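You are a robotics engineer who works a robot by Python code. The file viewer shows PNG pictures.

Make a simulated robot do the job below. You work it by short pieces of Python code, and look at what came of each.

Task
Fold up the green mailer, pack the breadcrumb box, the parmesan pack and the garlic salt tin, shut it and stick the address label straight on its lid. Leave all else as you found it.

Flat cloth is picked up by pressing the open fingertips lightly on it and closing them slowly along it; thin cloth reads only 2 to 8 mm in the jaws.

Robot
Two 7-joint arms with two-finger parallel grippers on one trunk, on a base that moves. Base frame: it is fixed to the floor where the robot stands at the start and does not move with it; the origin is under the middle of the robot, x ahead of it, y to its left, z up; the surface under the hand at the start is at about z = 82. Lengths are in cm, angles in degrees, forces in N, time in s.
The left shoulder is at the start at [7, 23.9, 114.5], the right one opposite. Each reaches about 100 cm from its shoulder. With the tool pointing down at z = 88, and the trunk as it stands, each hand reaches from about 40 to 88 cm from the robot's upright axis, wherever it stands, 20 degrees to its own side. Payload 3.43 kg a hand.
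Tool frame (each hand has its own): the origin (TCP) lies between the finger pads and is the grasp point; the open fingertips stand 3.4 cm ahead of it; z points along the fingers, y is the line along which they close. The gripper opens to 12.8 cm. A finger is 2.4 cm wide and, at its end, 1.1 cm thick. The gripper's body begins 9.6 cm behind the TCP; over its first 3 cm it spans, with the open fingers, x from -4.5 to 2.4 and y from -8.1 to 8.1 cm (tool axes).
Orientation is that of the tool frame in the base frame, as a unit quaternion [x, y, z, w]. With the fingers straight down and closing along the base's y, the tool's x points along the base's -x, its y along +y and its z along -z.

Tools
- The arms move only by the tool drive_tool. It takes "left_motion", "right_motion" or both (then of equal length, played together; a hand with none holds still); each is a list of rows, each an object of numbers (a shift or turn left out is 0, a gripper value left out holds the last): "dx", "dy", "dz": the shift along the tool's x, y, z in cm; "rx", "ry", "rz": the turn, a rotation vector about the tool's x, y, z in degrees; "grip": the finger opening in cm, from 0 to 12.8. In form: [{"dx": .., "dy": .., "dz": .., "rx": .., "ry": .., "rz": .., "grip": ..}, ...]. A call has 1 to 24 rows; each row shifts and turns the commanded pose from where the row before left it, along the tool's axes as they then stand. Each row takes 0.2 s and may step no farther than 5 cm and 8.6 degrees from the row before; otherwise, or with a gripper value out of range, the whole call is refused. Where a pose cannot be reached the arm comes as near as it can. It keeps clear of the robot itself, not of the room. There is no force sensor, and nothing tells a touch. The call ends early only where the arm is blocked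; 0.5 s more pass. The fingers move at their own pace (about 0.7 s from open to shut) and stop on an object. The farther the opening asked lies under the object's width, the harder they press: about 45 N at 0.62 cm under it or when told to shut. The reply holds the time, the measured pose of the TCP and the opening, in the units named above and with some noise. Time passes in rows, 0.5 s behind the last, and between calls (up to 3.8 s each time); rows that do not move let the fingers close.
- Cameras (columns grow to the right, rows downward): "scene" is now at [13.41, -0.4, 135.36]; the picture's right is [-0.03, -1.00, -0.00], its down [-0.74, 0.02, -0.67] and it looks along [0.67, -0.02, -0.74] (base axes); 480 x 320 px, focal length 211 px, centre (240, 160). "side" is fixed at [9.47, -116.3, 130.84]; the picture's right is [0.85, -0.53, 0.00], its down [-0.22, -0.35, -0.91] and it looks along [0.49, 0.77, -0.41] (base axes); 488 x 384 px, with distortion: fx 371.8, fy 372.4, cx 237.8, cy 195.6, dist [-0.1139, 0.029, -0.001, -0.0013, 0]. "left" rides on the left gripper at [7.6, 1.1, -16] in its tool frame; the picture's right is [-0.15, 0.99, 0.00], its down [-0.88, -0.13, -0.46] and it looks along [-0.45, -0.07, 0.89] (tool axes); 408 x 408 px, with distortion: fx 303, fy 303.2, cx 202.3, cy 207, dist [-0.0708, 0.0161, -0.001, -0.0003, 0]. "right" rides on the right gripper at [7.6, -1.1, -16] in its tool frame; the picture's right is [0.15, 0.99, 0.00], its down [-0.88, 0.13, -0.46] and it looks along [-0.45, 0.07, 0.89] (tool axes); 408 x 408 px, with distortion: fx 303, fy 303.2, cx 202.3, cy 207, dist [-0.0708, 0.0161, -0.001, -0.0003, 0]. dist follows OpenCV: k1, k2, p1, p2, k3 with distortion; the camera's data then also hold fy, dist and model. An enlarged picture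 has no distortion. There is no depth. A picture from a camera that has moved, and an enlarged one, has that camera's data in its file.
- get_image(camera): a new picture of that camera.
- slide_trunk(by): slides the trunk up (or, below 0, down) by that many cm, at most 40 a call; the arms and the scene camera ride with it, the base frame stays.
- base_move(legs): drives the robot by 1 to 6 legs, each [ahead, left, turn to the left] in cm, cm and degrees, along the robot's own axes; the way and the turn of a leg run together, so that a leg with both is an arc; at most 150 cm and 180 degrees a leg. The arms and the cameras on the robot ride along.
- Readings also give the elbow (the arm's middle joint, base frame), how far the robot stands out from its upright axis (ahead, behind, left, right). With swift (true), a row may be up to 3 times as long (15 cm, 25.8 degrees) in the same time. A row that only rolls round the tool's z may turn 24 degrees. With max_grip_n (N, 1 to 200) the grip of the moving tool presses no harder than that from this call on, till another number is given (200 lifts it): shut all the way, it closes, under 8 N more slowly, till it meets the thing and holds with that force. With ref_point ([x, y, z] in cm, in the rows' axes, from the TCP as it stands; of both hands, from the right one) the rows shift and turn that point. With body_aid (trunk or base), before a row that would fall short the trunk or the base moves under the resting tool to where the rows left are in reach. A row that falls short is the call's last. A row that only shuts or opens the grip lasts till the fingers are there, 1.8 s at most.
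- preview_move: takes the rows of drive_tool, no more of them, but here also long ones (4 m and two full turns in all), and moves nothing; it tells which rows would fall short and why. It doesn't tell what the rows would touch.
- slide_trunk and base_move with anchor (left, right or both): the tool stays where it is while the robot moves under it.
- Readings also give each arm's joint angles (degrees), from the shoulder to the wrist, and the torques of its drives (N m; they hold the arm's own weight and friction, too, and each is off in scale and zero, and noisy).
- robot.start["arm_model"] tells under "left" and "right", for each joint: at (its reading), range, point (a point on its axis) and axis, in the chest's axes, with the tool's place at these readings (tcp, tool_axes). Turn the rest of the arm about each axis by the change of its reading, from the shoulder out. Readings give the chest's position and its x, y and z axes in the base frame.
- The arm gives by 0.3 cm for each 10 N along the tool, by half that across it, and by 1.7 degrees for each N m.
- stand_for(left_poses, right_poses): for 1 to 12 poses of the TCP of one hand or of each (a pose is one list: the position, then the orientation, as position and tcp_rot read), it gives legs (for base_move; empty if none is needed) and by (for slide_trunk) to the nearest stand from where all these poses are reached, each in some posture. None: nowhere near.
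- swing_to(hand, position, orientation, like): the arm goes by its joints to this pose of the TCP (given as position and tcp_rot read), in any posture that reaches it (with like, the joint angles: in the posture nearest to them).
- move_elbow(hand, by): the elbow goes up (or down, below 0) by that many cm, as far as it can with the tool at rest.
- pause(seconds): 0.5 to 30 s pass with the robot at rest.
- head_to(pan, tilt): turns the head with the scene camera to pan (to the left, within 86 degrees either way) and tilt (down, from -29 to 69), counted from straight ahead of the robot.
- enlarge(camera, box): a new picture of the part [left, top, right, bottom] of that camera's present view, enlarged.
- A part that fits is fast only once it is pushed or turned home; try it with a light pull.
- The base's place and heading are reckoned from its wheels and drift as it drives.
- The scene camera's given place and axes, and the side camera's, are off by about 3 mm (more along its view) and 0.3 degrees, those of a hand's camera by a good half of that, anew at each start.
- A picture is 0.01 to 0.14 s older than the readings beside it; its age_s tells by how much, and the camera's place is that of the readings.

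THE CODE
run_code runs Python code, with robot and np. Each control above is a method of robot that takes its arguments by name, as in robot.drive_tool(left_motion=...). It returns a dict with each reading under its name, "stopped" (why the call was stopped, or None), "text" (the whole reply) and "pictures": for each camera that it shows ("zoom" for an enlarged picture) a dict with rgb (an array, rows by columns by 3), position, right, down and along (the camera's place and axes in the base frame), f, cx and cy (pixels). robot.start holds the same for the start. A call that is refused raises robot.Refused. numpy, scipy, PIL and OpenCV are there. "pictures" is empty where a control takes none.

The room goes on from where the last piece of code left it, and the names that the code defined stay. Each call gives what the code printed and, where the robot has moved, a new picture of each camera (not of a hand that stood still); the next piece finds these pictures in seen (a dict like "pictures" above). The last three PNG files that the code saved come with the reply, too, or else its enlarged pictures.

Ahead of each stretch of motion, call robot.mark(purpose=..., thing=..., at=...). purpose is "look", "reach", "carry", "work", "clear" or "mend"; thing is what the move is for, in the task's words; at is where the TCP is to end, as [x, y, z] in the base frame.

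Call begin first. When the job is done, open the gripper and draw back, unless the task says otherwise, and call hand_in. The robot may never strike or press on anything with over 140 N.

Request:
begin()

```text
The code runs in /workdir/runs/start0.
time_s: 0.0
left_position: [68.14, 4.01, 103.89]
left_tcp_rot: [-0.001, 1.0, 0.001, -0.001]
left_grip_width: 12.8
left_joint angles: [89.3, 11.7, -66.1, 74.0, 82.2, -112.5, 60.6]
left_joint torques: [35.46, 4.15, 10.21, 3.39, -0.48, -0.41, 0.46]
left_elbow: [49.52, 29.66, 115.34]
right_position: [43.59, -41.5, 111.63]
right_tcp_rot: [0.0, 1.0, 0.002, -0.001]
right_grip_width: 12.79
right_joint angles: [-10.4, 123.7, 22.1, 118.7, -56.6, 81.9, -144.0]
right_joint torques: [10.48, 18.4, 6.69, -4.07, -0.2, -0.01, -0.08]
right_elbow: [14.4, -59.04, 138.38]
trunk travel left (down, up): [-62.5, 31.5]
robot x, y, heading: [0.22, 0.11, 0.1]
stands out: [73.7, 29.9, 38.0, 68.0]
chest position: [0.47, -0.19, 114.35]
chest axes: [[1.0, 0.0, -0.0038], [0.0, 1.0, 0.0015], [0.0038, -0.0015, 1.0]]
head pan, tilt: [-1.5, 47.8]
at 0 s; pictures: scene, right, left, side
```

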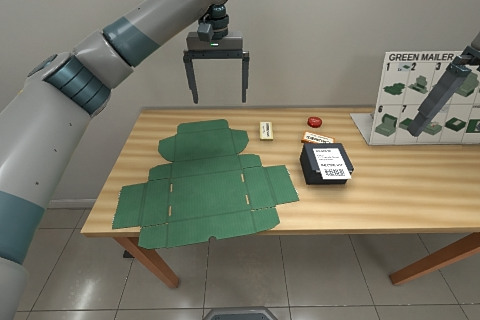

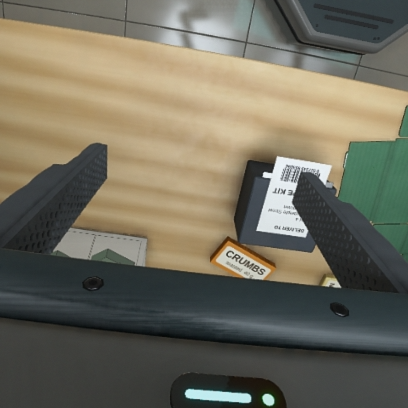

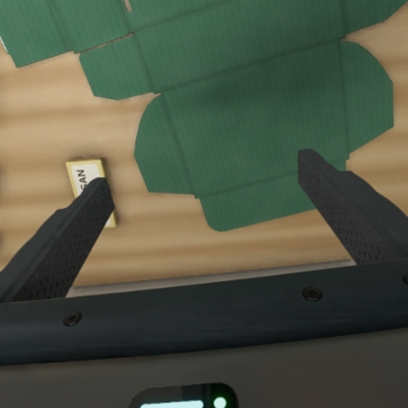

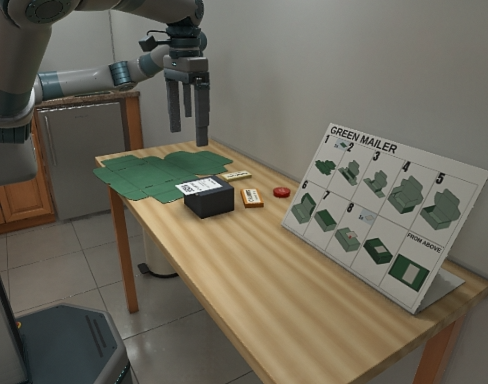

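```python
from PIL import Image
import json
print(robot.start.keys())
print(robot.start['arm_model'])
def sv(p,name,scale=1):
    im=Image.fromarray(p['rgb'].astype('uint8'))
    if scale!=1: im=im.resize((int(im.width*scale),int(im.height*scale)),Image.LANCZOS)
    im.save(name)
r=robot.enlarge(camera='side',box=[280,115,488,325]); print(r['text']); z=r['pictures']['zoom']; print({k:(v if k!='rgb' else v.shape) for k,v in z.items()}); sv(z,'board.png')
r=robot.enlarge(camera='scene',box=[100,105,310,260]); z=r['pictures']['zoom']; sv(z,'mailer.png'); zm=z
r=robot.enlarge(camera='scene',box=[245,100,375,200]); z=r['pictures']['zoom']; sv(z,'goods.png'); zg=z
```

```text
dict_keys(['stopped', 'text', 'time_s', 'left_position', 'left_tcp_rot', 'left_grip_width', 'left_joint angles', 'left_joint torques', 'left_elbow', 'right_position', 'right_tcp_rot', 'right_grip_width', 'right_joint angles', 'right_joint torques', 'right_elbow', 'trunk travel left (down, up)', 'robot x, y, heading', 'stands out', 'chest position', 'chest axes', 'head pan, tilt', 'pictures', 'arm_model'])
{'left': {'at': [89.3, 11.74, -66.09, 74.0, 82.25, -112.5, 60.61], 'range': [[-66.0, 170.0], [-23.0, 147.0], [-147.0, 147.0], [2.0, 144.0], [-164.0, 164.0], [-115.0, 115.0], [-172.0, 172.0]], 'point': [[6.57, 16.5, 0.04], [6.57, 24.11, 0.03], [19.15, 26.73, -0.08], [49.13, 29.91, 0.98], [56.9, 22.7, 4.76], [67.24, 4.3, 13.61], [67.28, 4.29, 8.11]], 'axis': [[0.0, -1.0, 0.0015], [0.0084, 0.0015, 1.0], [-0.979, -0.2035, 0.0086], [0.0747, -0.3982, -0.9143], [-0.452, 0.8037, -0.387], [-0.8707, -0.4918, -0.0046], [-0.0063, 0.0018, 1.0]], 'slides': [False, False, False, False, False, False, False], 'tcp': [67.39, 4.26, -9.99], 'tool_axes': [[-1.0, -0.0012, -0.0063], [-0.0012, 1.0, -0.0018], [0.0063, -0.0018,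 -1.0]]}, 'right': {'at': [-10.41, 123.65, 22.14, 118.7, -56.58, 81.93, -143.98], 'range': [[-66.0, 170.0], [-23.0, 147.0], [-147.0, 147.0], [2.0, 144.0], [-164.0, 164.0], [-115.0, 115.0], [-172.0, 172.0]], 'point': [[6.56, -16.16, 0.09], [6.56, -23.77, 0.1], [7.83, -34.46, 7.12], [13.92, -58.72, 23.99], [24.35, -54.49, 24.31], [42.69, -41.16, 21.21], [42.72, -41.16, 15.71]], 'axis': [[0.0, -1.0, 0.0015], [-0.9842, 0.0003, 0.177], [0.0981, -0.8316, 0.5466], [-0.2344, 0.5145, 0.8248], [0.8013, 0.5827, -0.1357], [-0.5885, 0.8085, -0.0038], [0.006, -0.0003, -1.0]], 'slides': [False, False, False, False, False, False, False], 'tcp': [42.83, -41.16, -2.39], 'tool_axes': [[-1.0, -0.0006, -0.006], [-0.0006, 1.0, -0.0003], [0.006, -0.0003, -1.0]]}}
1.72 times; it has an f, cx and cy of its own
{'position': array([   9.47, -116.3 ,  130.84]), 'right': array([ 0.8453, -0.5343,  0.    ]), 'down': array([-0.2208, -0.3493, -0.9106]), 'along': array([ 0.4865,  0.7698, -0.4132]), 'f': 640.9, 'cx': 17.9, 'cy': 146.5, 'age_s': 0.094, 'rgb': (385, 488, 3)}
at 0 s; pictures: board.png, mailer.png, goods.png
```

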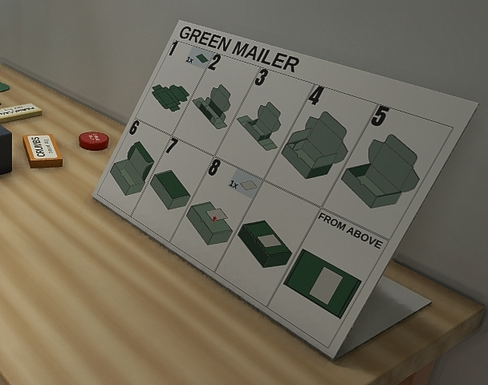

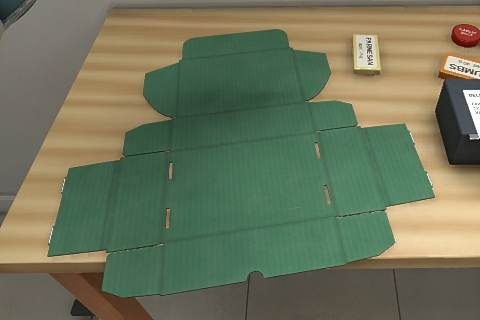

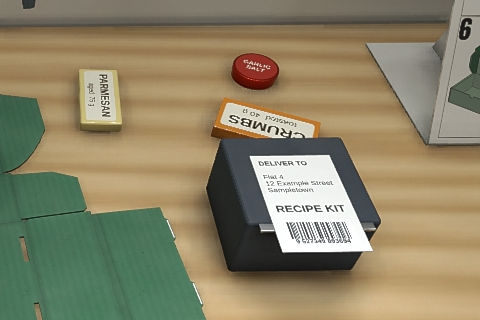

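```python
r=robot.enlarge(camera='side',box=[305,130,385,200]); sv(r['pictures']['zoom'],'b1.png',2)
r=robot.enlarge(camera='side',box=[375,150,470,240]); sv(r['pictures']['zoom'],'b2.png',2)
r=robot.enlarge(camera='side',box=[285,180,375,260]); sv(r['pictures']['zoom'],'b3.png',2)
```

```text
at 0 s; pictures: b1.png, b2.png, b3.png
```

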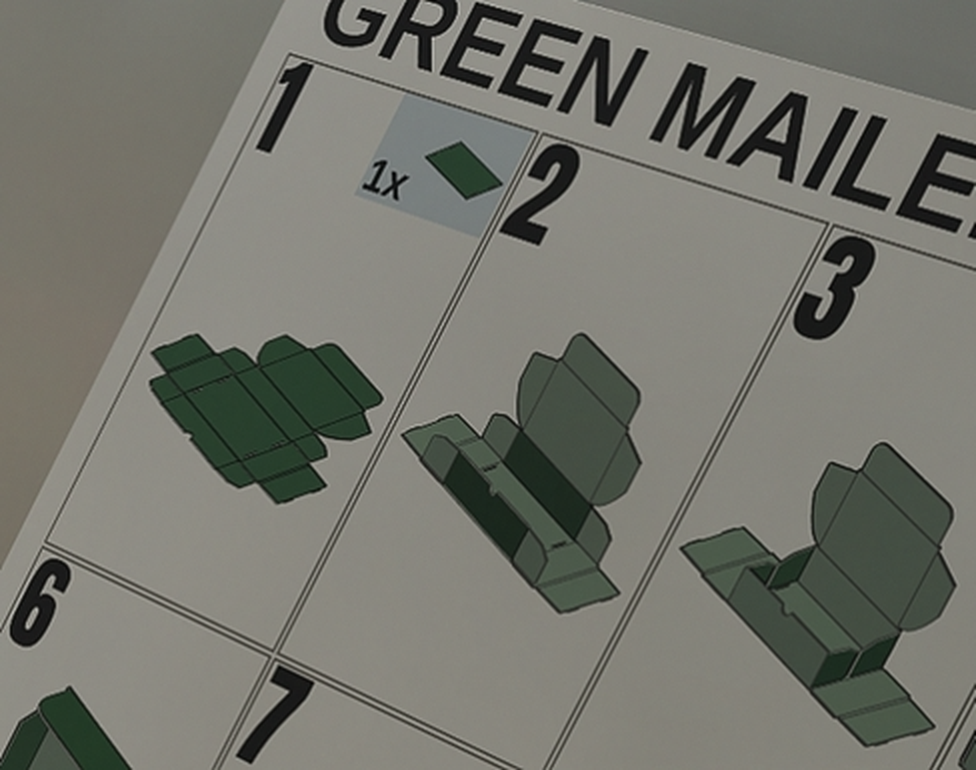

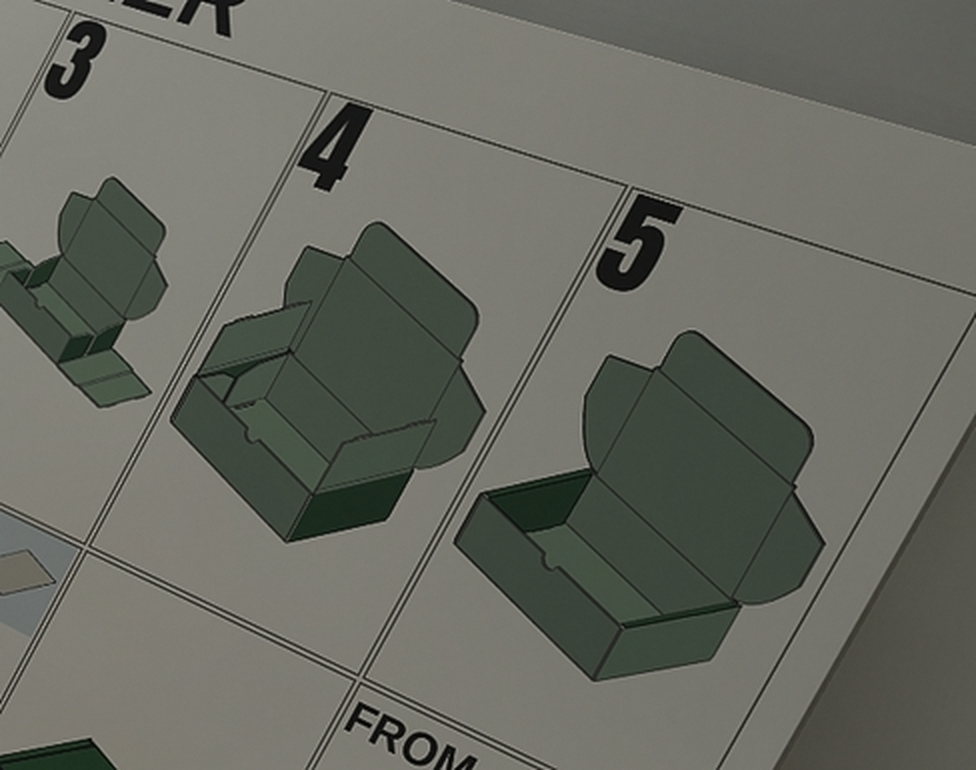

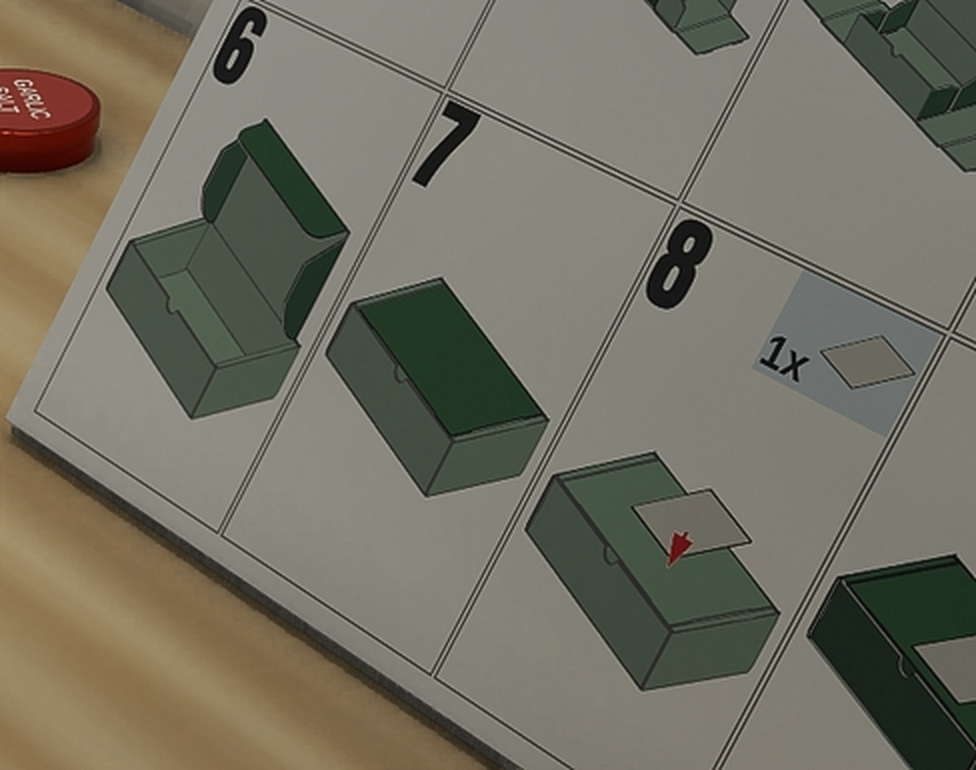

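```python
r=robot.enlarge(camera='side',box=[355,220,450,305]); sv(r['pictures']['zoom'],'b4.png',2)
r=robot.enlarge(camera='scene',box=[370,45,480,145]); sv(r['pictures']['zoom'],'b5.png',2)
r=robot.enlarge(camera='side',box=[85,135,245,235]); sv(r['pictures']['zoom'],'b6.png',2)
```

```text
at 0 s; pictures: b4.png, b5.png, b6.png
```

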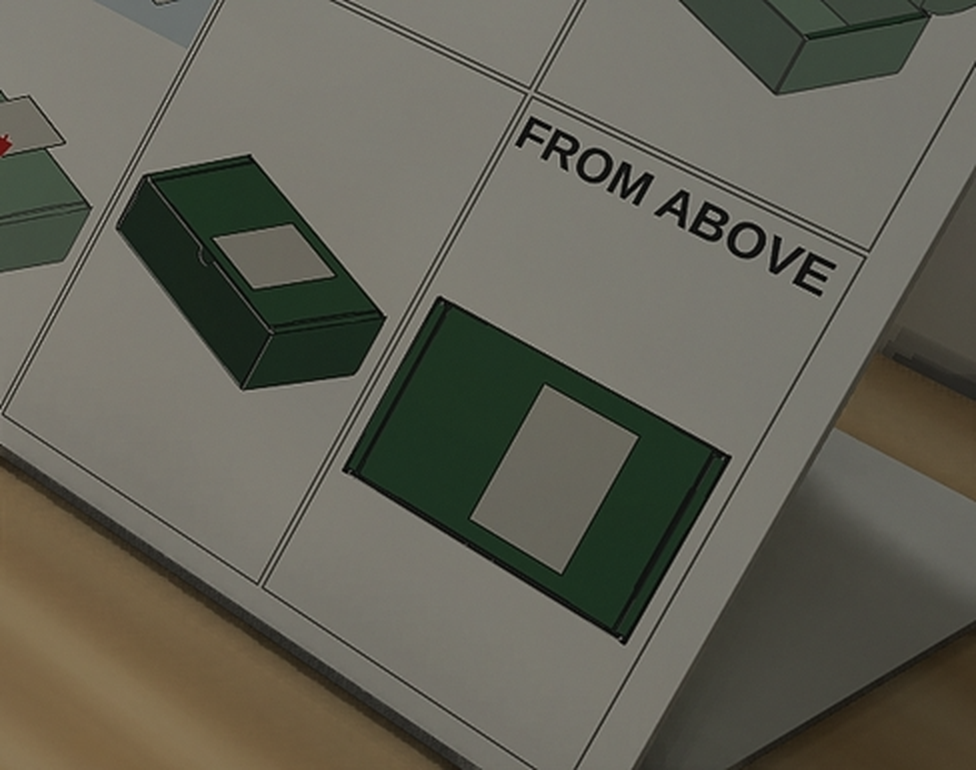

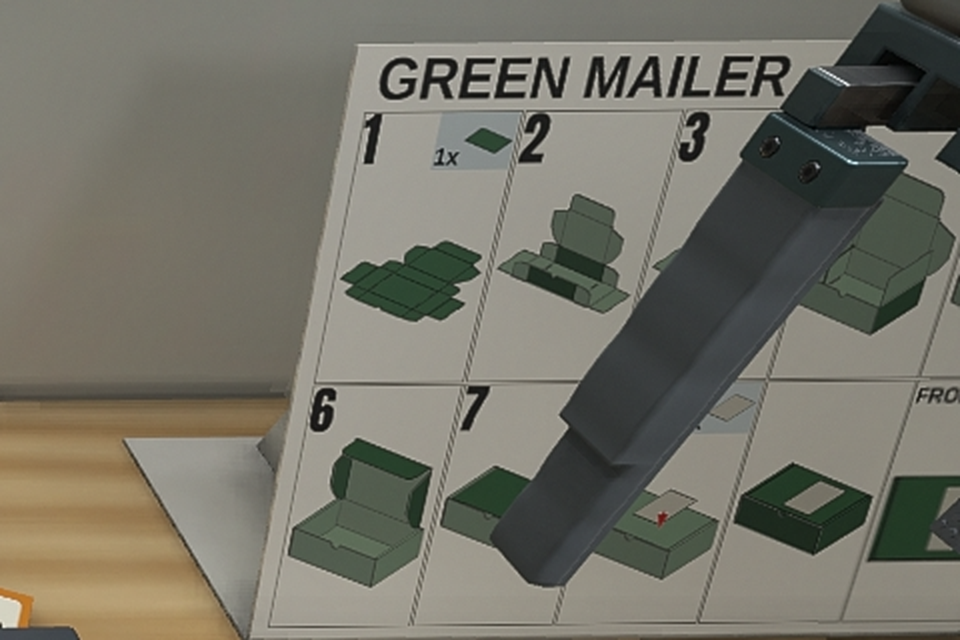

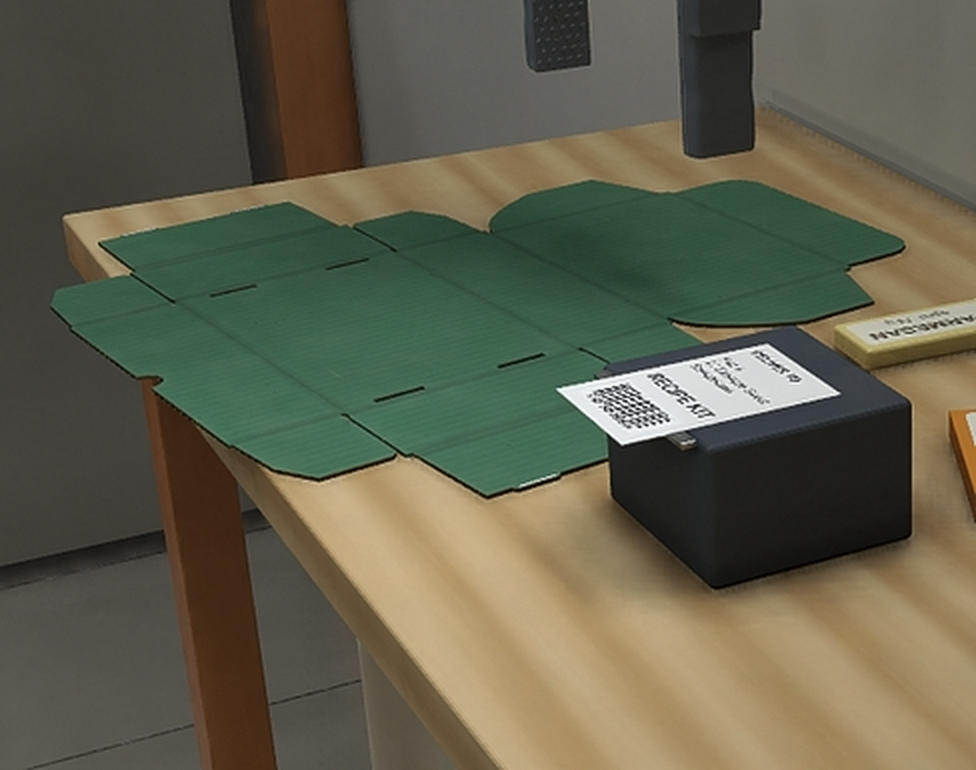

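```python
import cv2
from scipy.spatial.transform import Rotation as Rot
np.set_printoptions(precision=2,suppress=True)
def proj(p,X):
    X=np.asarray(X,float); d=X-p['position']
    x=d@p['right']; y=d@p['down']; z=d@p['along']
    x=x/z;y=y/z
    if p.get('dist') is not None:
        k1,k2,p1,p2,k3=p['dist']; r2=x*x+y*y; s=1+k1*r2+k2*r2**2+k3*r2**3
        x,y=x*s+2*p1*x*y+p2*(r2+2*x*x), y*s+p1*(r2+2*y*y)+2*p2*x*y
    return np.stack([p['f']*x+p['cx'],p.get('fy',p['f'])*y+p['cy']],-1)
def ray(p,u,v):
    x=(u-p['cx'])/p['f']; y=(v-p['cy'])/p.get('fy',p['f'])
    if p.get('dist') is not None:
        x,y=cv2.undistortPoints(np.array([[[x,y]]],float),np.eye(3),np.array(p['dist'],float))[0,0]
    d=p['along']+x*p['right']+y*p['down']; return d/np.linalg.norm(d)
def onz(p,u,v,z):
    d=ray(p,u,v); return p['position']+d*(z-p['position'][2])/d[2]
def tri(*obs):
    A=np.zeros((3,3));b=np.zeros(3)
    for p,u,v in obs:
        d=ray(p,u,v);M=np.eye(3)-np.outer(d,d);A+=M;b+=M@p['position']
    X=np.linalg.solve(A,b)
    return X,[float(np.linalg.norm(np.cross(X-p['position'],ray(p,u,v)))) for p,u,v in obs]
def ortho(p,z,xr,yr,s=15,grid=5):
    xs=np.arange(xr[1],xr[0],-1/s); ys=np.arange(yr[1],yr[0],-1/s)
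    Xg,Yg=np.meshgrid(xs,ys,indexing='ij')
    uv=proj(p,np.stack([Xg,Yg,np.full_like(Xg,z)],-1)).astype('float32')
    im=cv2.remap(p['rgb'].astype('uint8'),uv[...,0]-0.5,uv[...,1]-0.5,cv2.INTER_CUBIC)
    im=np.ascontiguousarray(im)
    if grid:
        for x in range(int(np.ceil(xr[0]/grid)*grid),int(xr[1]),grid):
            r_=int((xr[1]-x)*s); cv2.line(im,(0,r_),(8,r_),(255,255,255),1); cv2.putText(im,str(x),(10,r_+4),0,0.4,(255,255,0),1)
            for y in range(int(np.ceil(yr[0]/grid)*grid),int(yr[1]),grid):
                cv2.circle(im,(int((yr[1]-y)*s),r_),1,(255,0,255),-1)
        for y in range(int(np.ceil(yr[0]/grid)*grid),int(yr[1]),grid):
            c=int((yr[1]-y)*s); cv2.putText(im,str(y),(c-8,12),0,0.4,(255,255,0),1)
    return im
P0=robot.start['pictures']
print({k:(v if k!='rgb' else v.shape) for k,v in P0['left'].items()})
zs=robot.enlarge(camera='side',box=[85,135,245,235])['pictures']['zoom']
Image.fromarray(ortho(zm,82,(22,82),(-22,38),16)).save('o1.png')
Image.fromarray(ortho(zs,82,(22,82),(-22,38),16)).save('o2.png')
Image.fromarray(ortho(P0['left'],82,(22,82),(-22,38),16)).save('o3.png')
```

```text
{'position': array([ 60.6 ,   5.09, 120.07]), 'right': array([0.15, 0.99, 0.  ]), 'down': array([ 0.88, -0.13,  0.45]), 'along': array([ 0.45, -0.07, -0.89]), 'f': 303.0, 'cx': 202.3, 'cy': 207.0, 'fy': 303.2, 'dist': array([-0.07,  0.02, -0.  , -0.  ,  0.  ]), 'model': 'radial', 'age_s': 0.105, 'rgb': (408, 408, 3)}
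at 0 s; pictures: o1.png, o2.png, o3.png
```

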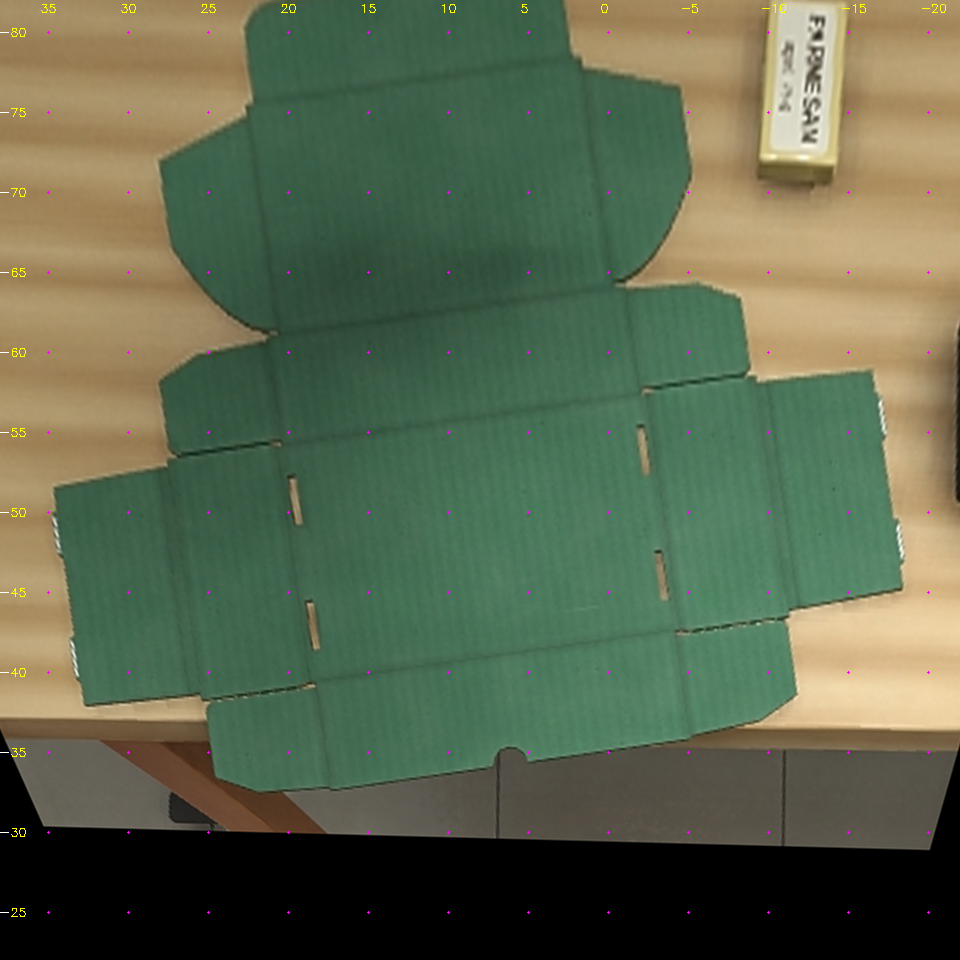

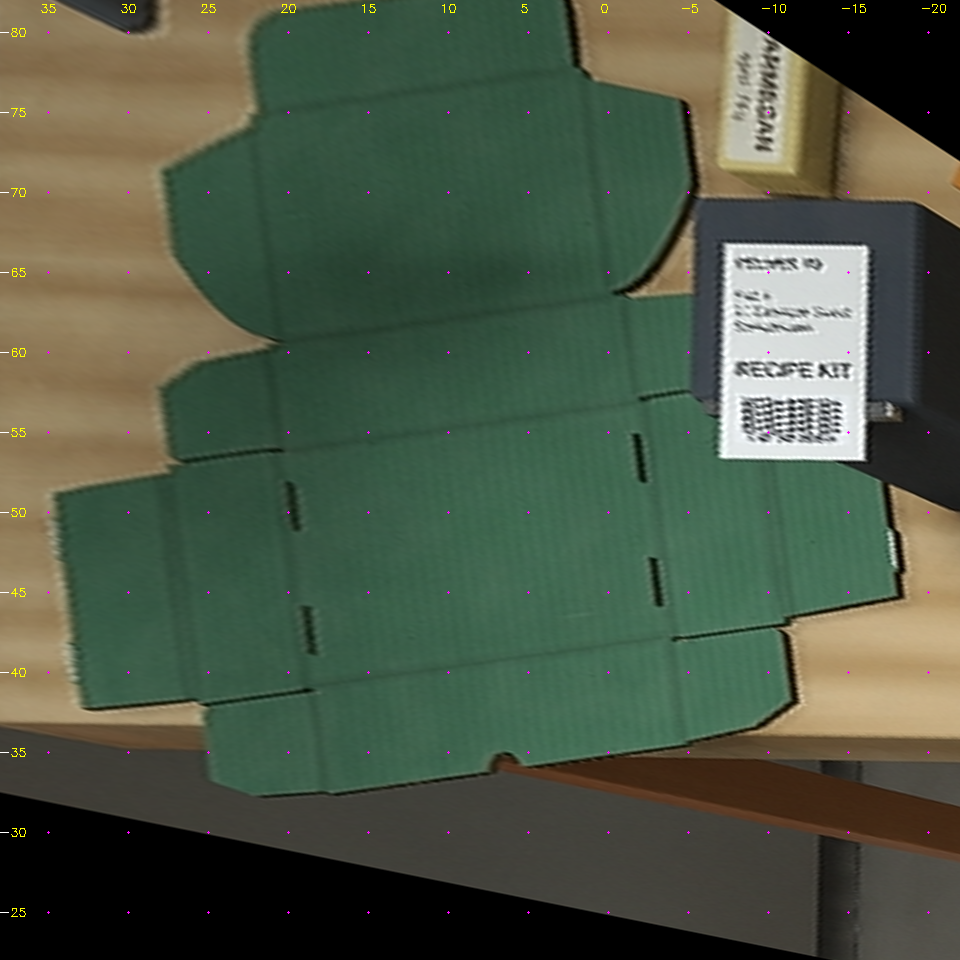

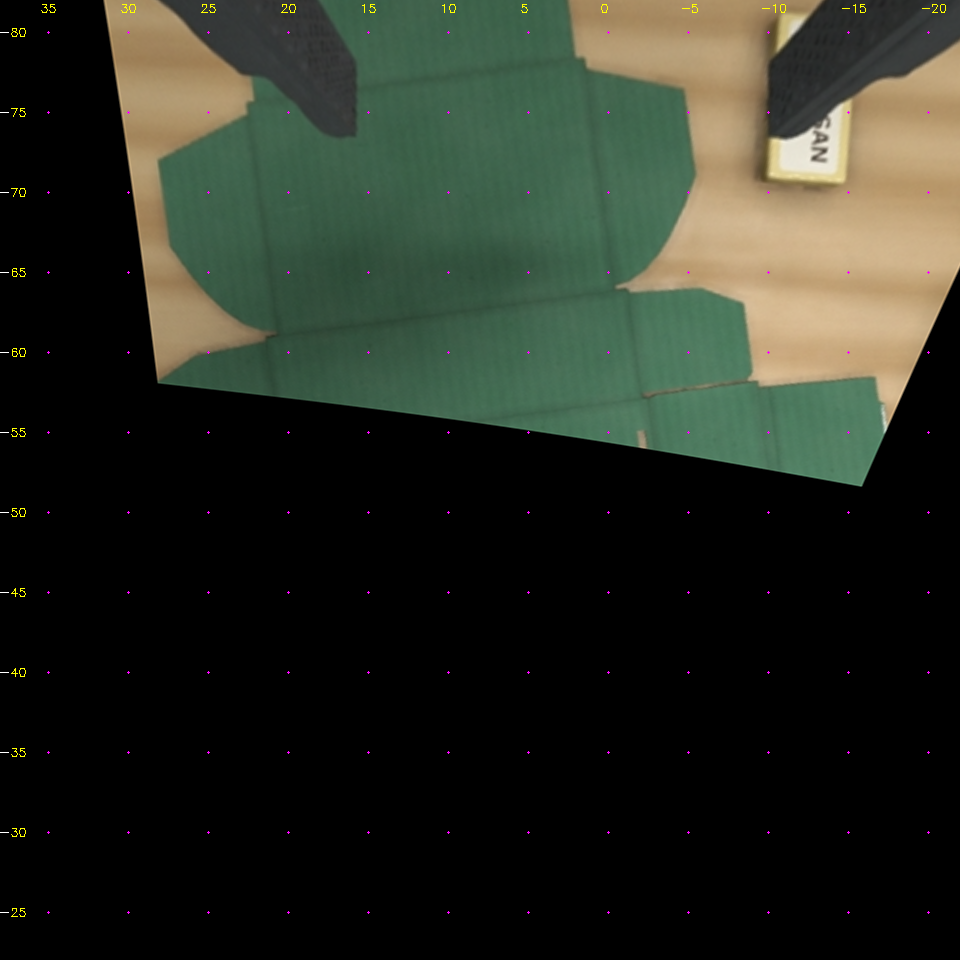

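```python
def frame(c,yaw):
    a=np.radians(yaw); return np.array(c,float),np.array([np.cos(a),np.sin(a),0]),np.array([-np.sin(a),np.cos(a),0])
def orthoF(ps,F,z,ar,br,s=20,grid=5):
    c,ea,eb=F
    As=np.arange(ar[1],ar[0],-1/s); Bs=np.arange(br[1],br[0],-1/s)
    A,B=np.meshgrid(As,Bs,indexing='ij')
    X=c+A[...,None]*ea+B[...,None]*eb; X[...,2]=z
    out=np.zeros(A.shape+(3,),'uint8')
    for p in (ps if isinstance(ps,list) else [ps]):
        uv=proj(p,X).astype('float32'); h,w=p['rgb'].shape[:2]
        im=cv2.remap(p['rgb'].astype('uint8'),uv[...,0]-0.5,uv[...,1]-0.5,cv2.INTER_CUBIC)
        m=(uv[...,0]>2)&(uv[...,0]<w-2)&(uv[...,1]>2)&(uv[...,1]<h-2)&((X-p['position'])@p['along']>0)
        out[m]=im[m]
    if grid:
        for a in np.arange(np.ceil(ar[0]/grid)*grid,ar[1],grid):
            r_=int(round((ar[1]-a)*s)); cv2.putText(out,'%g'%a,(2,r_+4),0,0.4,(255,255,0),1)
            for b in np.arange(np.ceil(br[0]/grid)*grid,br[1],grid):
                cv2.circle(out,(int(round((br[1]-b)*s)),r_),1,(255,0,255),-1)
        for b in np.arange(np.ceil(br[0]/grid)*grid,br[1],grid):
            cv2.putText(out,'%g'%b,(int((br[1]-b)*s)-8,12),0,0.4,(255,255,0),1)
    return out
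tiles=[]
for l in (105,170,230):
    for t in (112,160,205):
        tiles.append(robot.enlarge(camera='scene',box=[l,t,l+80,t+53])['pictures']['zoom'])
F0=frame([48.3,8.1,82],7.6)
Image.fromarray(orthoF(tiles,F0,82.15,(-16,17),(-28,3),32,2)).save('o1.png')
Image.fromarray(orthoF(tiles,F0,82.15,(-16,17),(-3,28),32,2)).save('o2.png')
Image.fromarray(orthoF(tiles,F0,82.15,(6,38),(-20,20),25,2)).save('o3.png')
```

```text
at 0 s; pictures: o1.png, o2.png, o3.png
```

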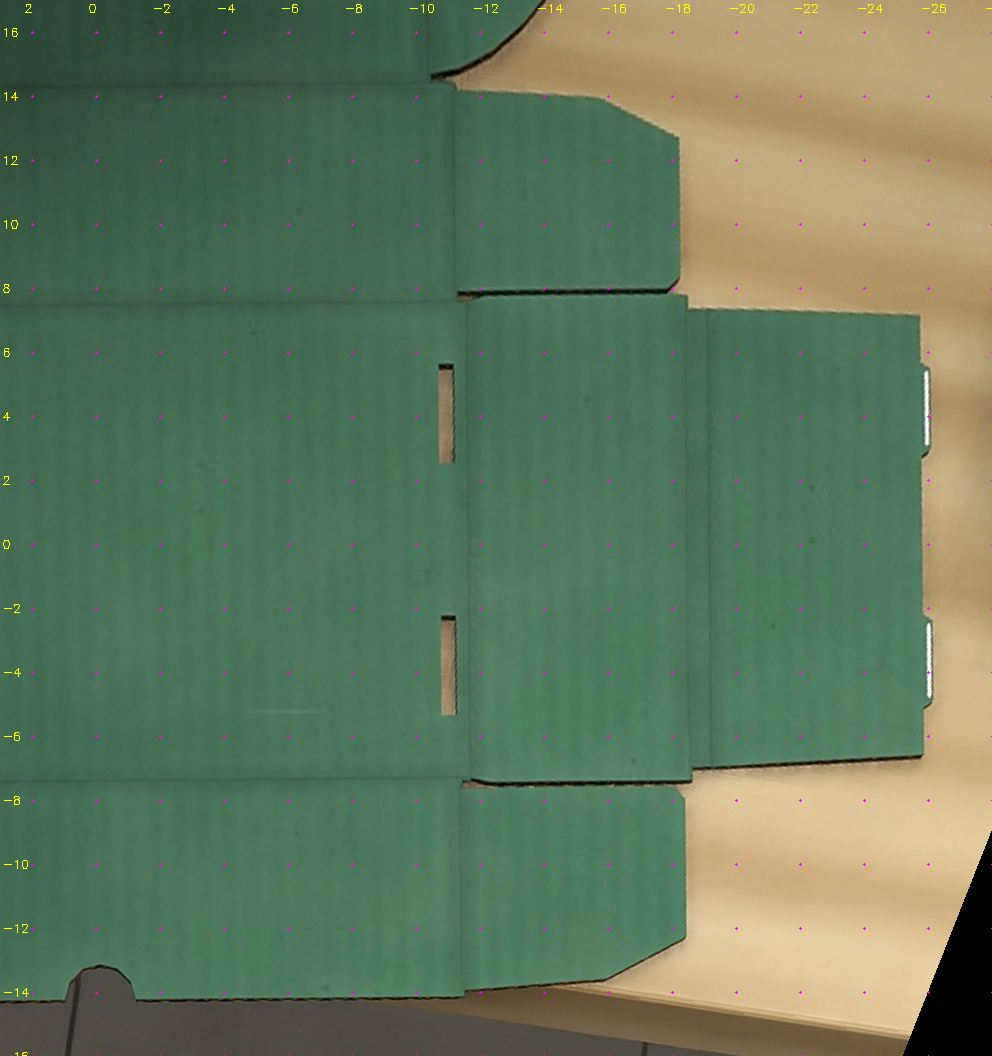

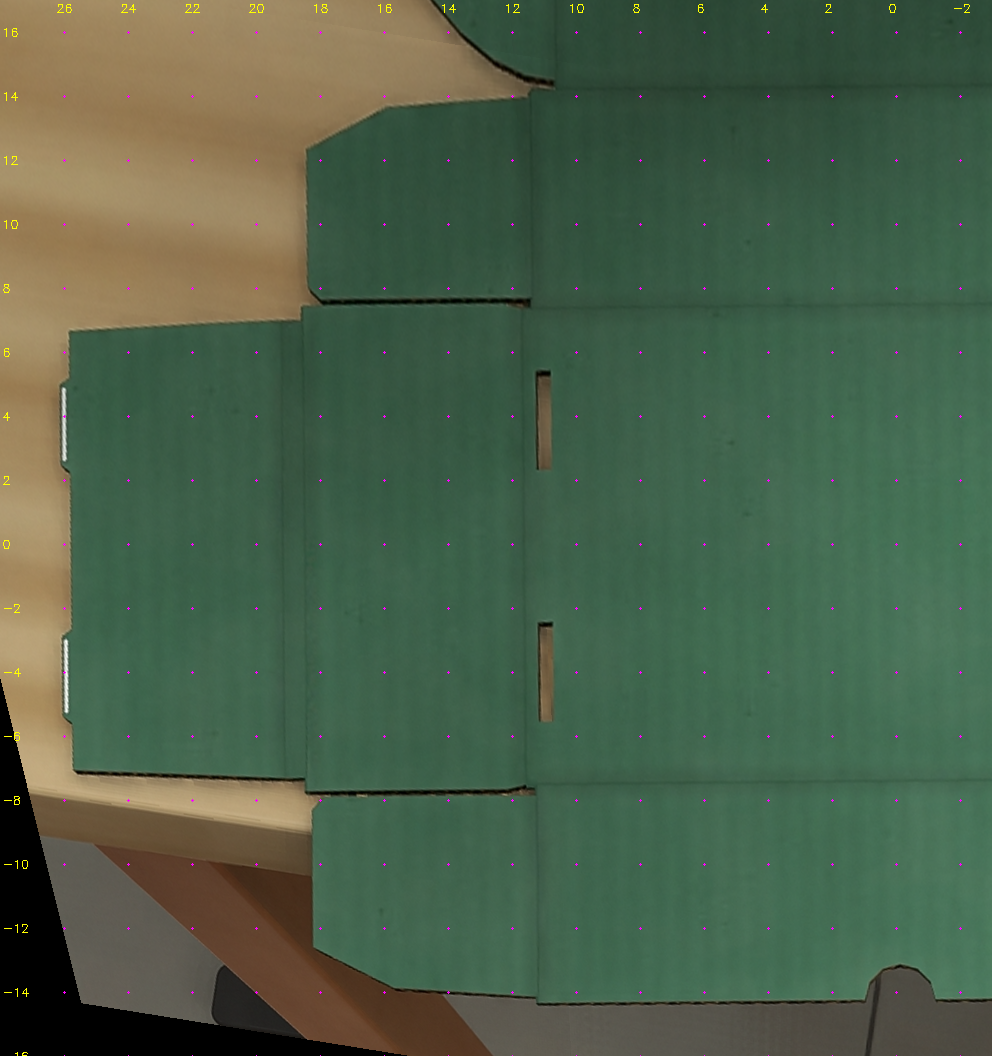

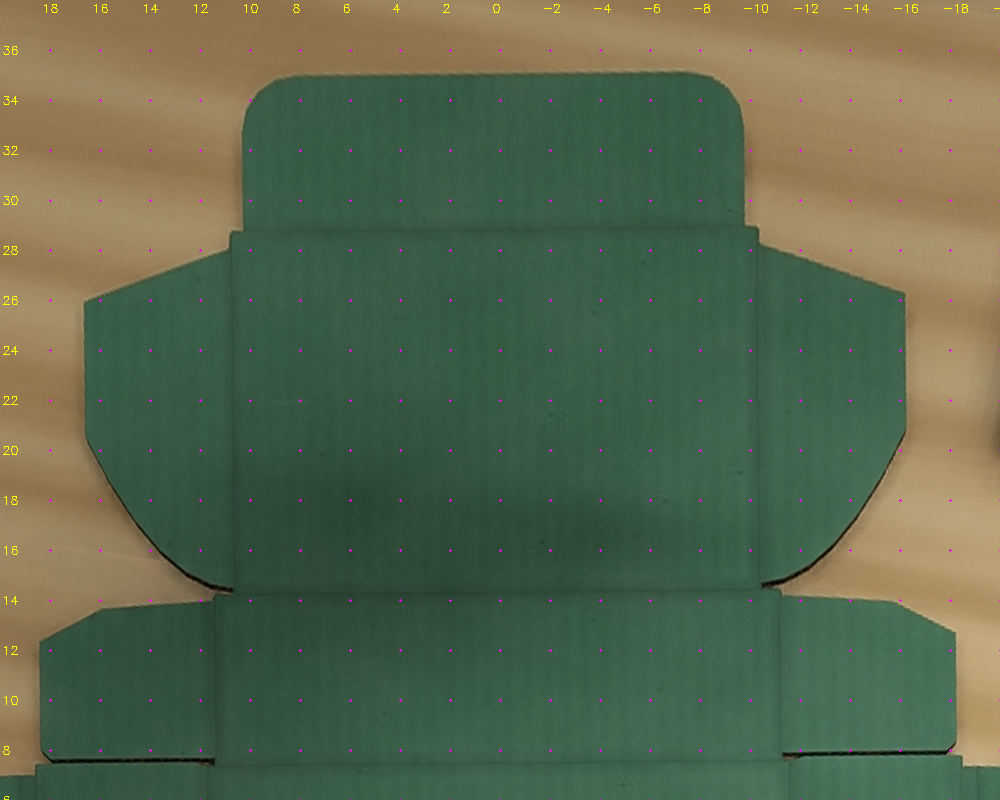

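```python
sv(robot.enlarge(camera='scene',box=[175,0,275,110])['pictures']['zoom'],'o1.png',2.5)
sv(robot.enlarge(camera='side',box=[125,20,235,155])['pictures']['zoom'],'o2.png',2.2)
sv(robot.enlarge(camera='right',box=[0,130,130,260])['pictures']['zoom'],'o3.png',2)
```

```text
at 0 s; pictures: o1.png, o2.png, o3.png
```

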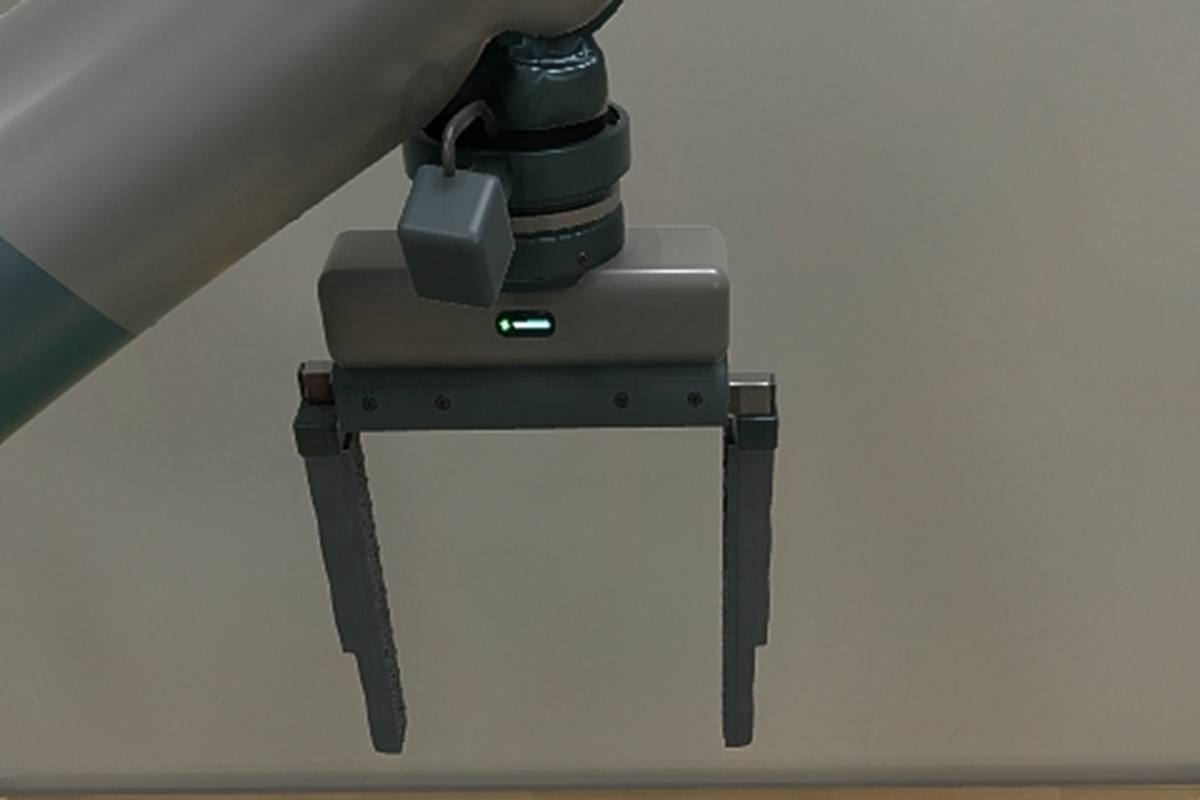

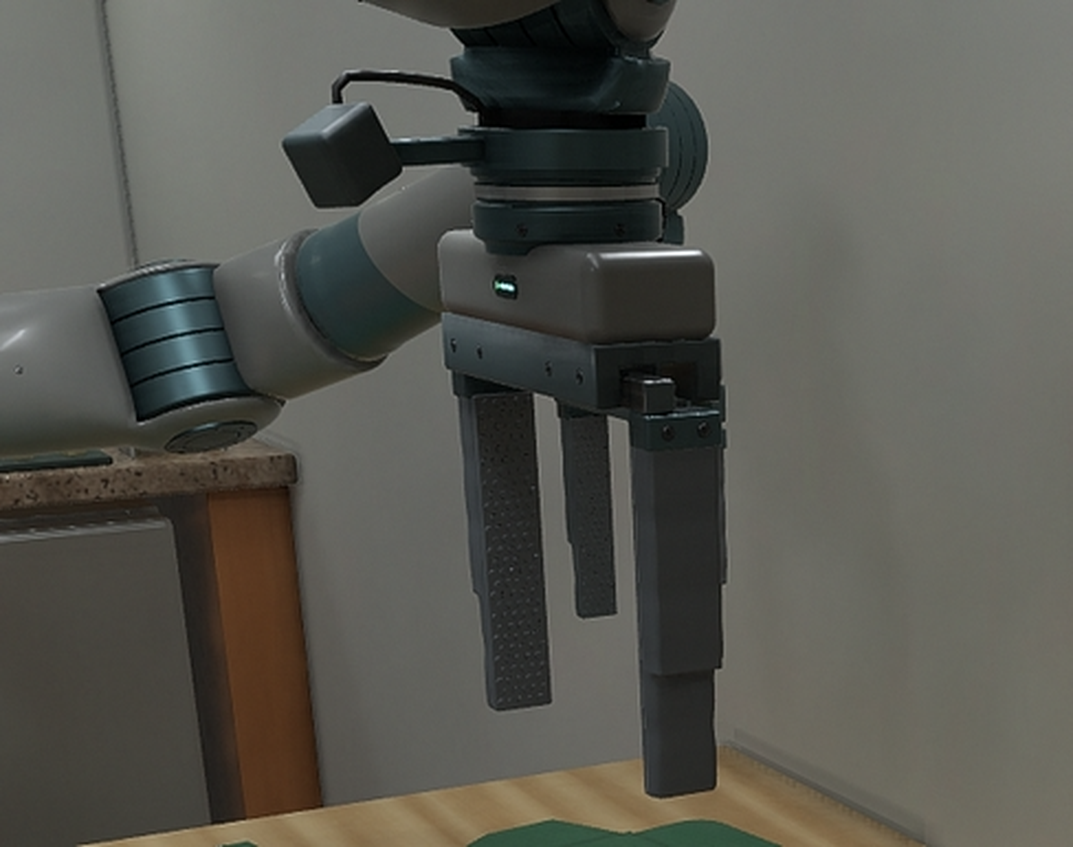

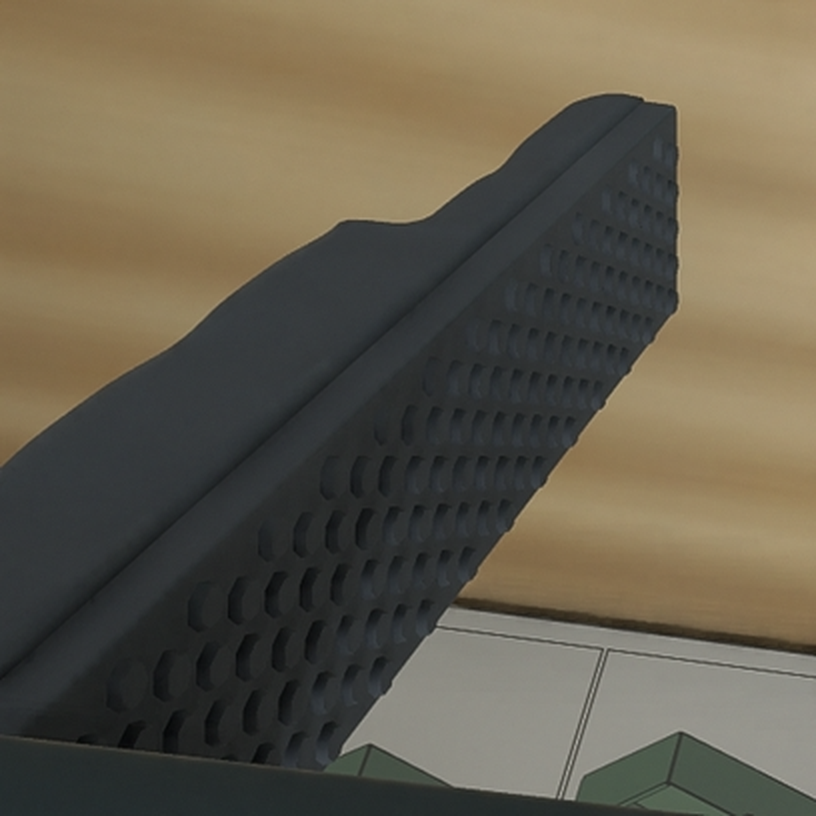

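```python
zA=robot.enlarge(camera='scene',box=[250,108,370,188])['pictures']['zoom']; sv(zA,'o1.png',2)
zB=robot.enlarge(camera='side',box=[170,150,298,230])['pictures']['zoom']; sv(zB,'o2.png',2)
Image.fromarray(ortho(P0['scene'],82,(20,105),(-75,50),8)).save('o3.png')
print(zA['rgb'].shape,zB['rgb'].shape)
```

```text
(320, 480, 3) (385, 488, 3)
at 0 s; pictures: o1.png, o2.png, o3.png
```

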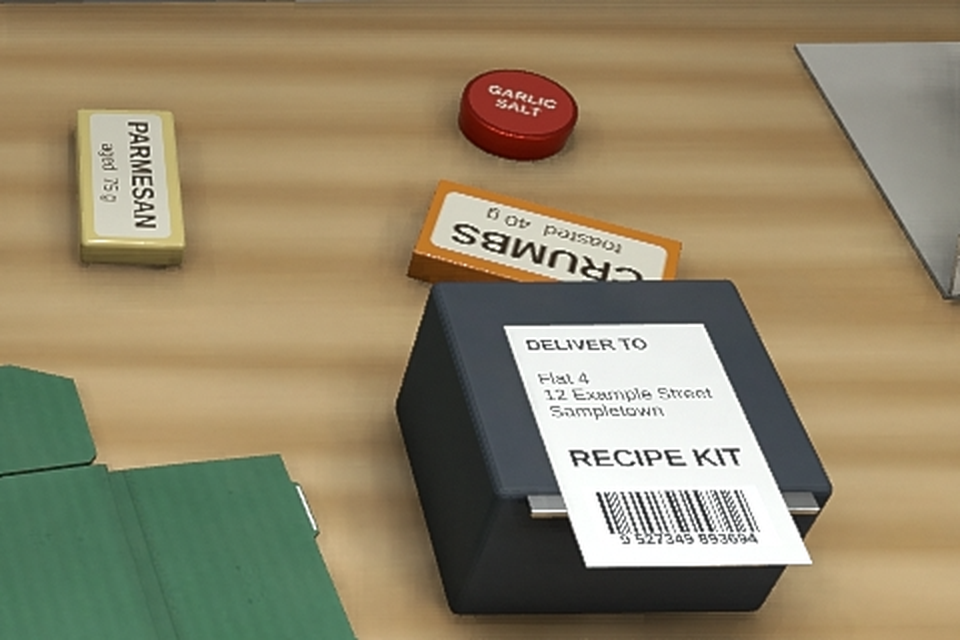

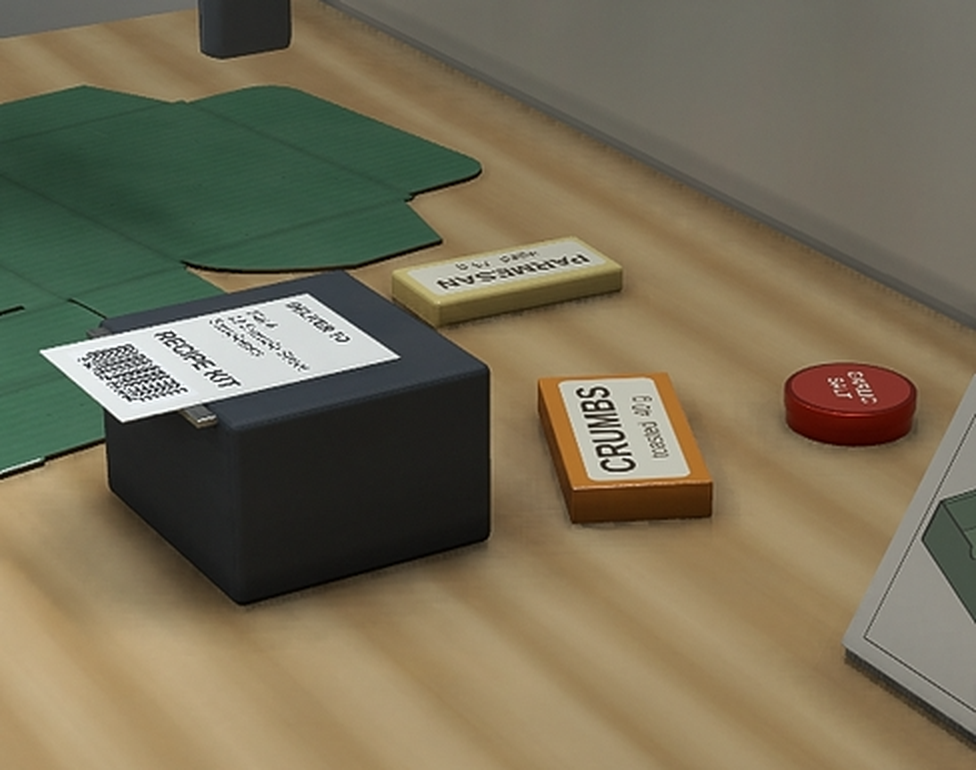

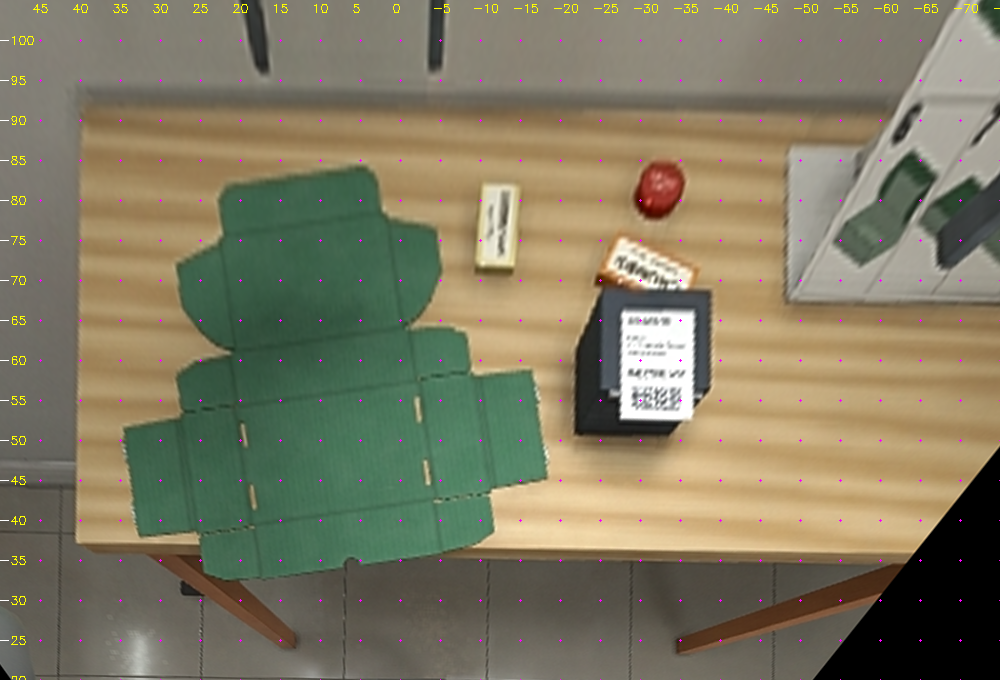

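```python
def T(a,b): 
    X,e=tri((zA,a[0]/2,a[1]/2),(zB,b[0]/2,b[1]/2)); return X,np.array(e)
print('label',T((503,325),(305,293)),T((704,323),(401,356)),T((812,564),(122,422)),T((587,567),(40,350)),sep='\n')
print('disp top',T((735,281),(490,366)),T((433,283),(346,270)),T((832,490),(232,432)),sep='\n')
print('crumbs',T((440,181),(668,373)),T((682,243),(712,482)),T((413,252),(538,377)),sep='\n')
print('parm',T((79,110),(583,236)),T((173,111),(622,268)),T((186,247),(438,304)),T((80,246),(392,271)),sep='\n')
print('tin',T((520,101),(850,390)))
print('board corner',T((947,297),(845,657)))
print('blank corner', T((279,455),(0,0))[0] if 0 else '')
AM=robot.start['arm_model']
def chain(hand,q):
    m=AM[hand]; Rm=np.eye(3); t=np.zeros(3); pts=[];axs=[]
    for i in range(7):
        p=np.array(m['point'][i]); a=np.array(m['axis'][i]); a=a/np.linalg.norm(a)
        pts.append(Rm@p+t); axs.append(Rm@a)
        Ri=Rot.from_rotvec(a*np.radians(q[i]-m['at'][i])).as_matrix()
        t=t+Rm@(p-Ri@p); Rm=Rm@Ri
    return Rm@np.array(m['tcp'])+t, Rm@np.array(m['tool_axes']).T, np.array(pts), np.array(axs)
S=robot.start
for h in ('left','right'):
    p,Rm,pts,axs=chain(h,S[h+'_joint angles']); C=np.array(S['chest axes']).T
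    print(h,C@p+S['chest position'],S[h+'_position'])
```

```text
label
(array([ 58.27, -23.71,  89.62]), array([0.29, 0.29]))
(array([ 58.19, -31.39,  89.64]), array([0.26, 0.26]))
(array([ 46.79, -31.23,  89.58]), array([0.25, 0.25]))
(array([ 46.91, -23.63,  89.6 ]), array([0.2, 0.2]))
disp top
(array([ 60.75, -33.56,  89.41]), array([0.23, 0.23]))
(array([ 61.13, -21.77,  89.29]), array([0.2, 0.2]))
(array([ 50.13, -33.34,  89.25]), array([0.32, 0.32]))
crumbs
(array([ 74.08, -26.39,  83.45]), array([0.22, 0.22]))
(array([ 69.29, -36.25,  83.55]), array([0.28, 0.28]))
(array([ 69.07, -23.98,  83.55]), array([0.24, 0.24]))
parm
(array([80.54, -9.98, 83.1 ]), array([0.12, 0.12]))
(array([ 79.83, -14.54,  83.25]), array([0.31, 0.31]))
(array([ 70.11, -13.91,  83.21]), array([0.21, 0.21]))
(array([70.45, -9.12, 83.14]), array([0.17, 0.17]))
tin (array([ 79.81, -31.69,  83.42]), array([0.37, 0.37]))
board corner (array([ 66.82, -47.94,  82.08]), array([0.39, 0.39]))
blank corner 
left [ 67.82   4.05 104.1 ] [68.14, 4.01, 103.89]
right [ 43.3  -41.36 111.74] [43.59, -41.5, 111.63]
at 0 s; pictures: none, as the robot has not moved
```

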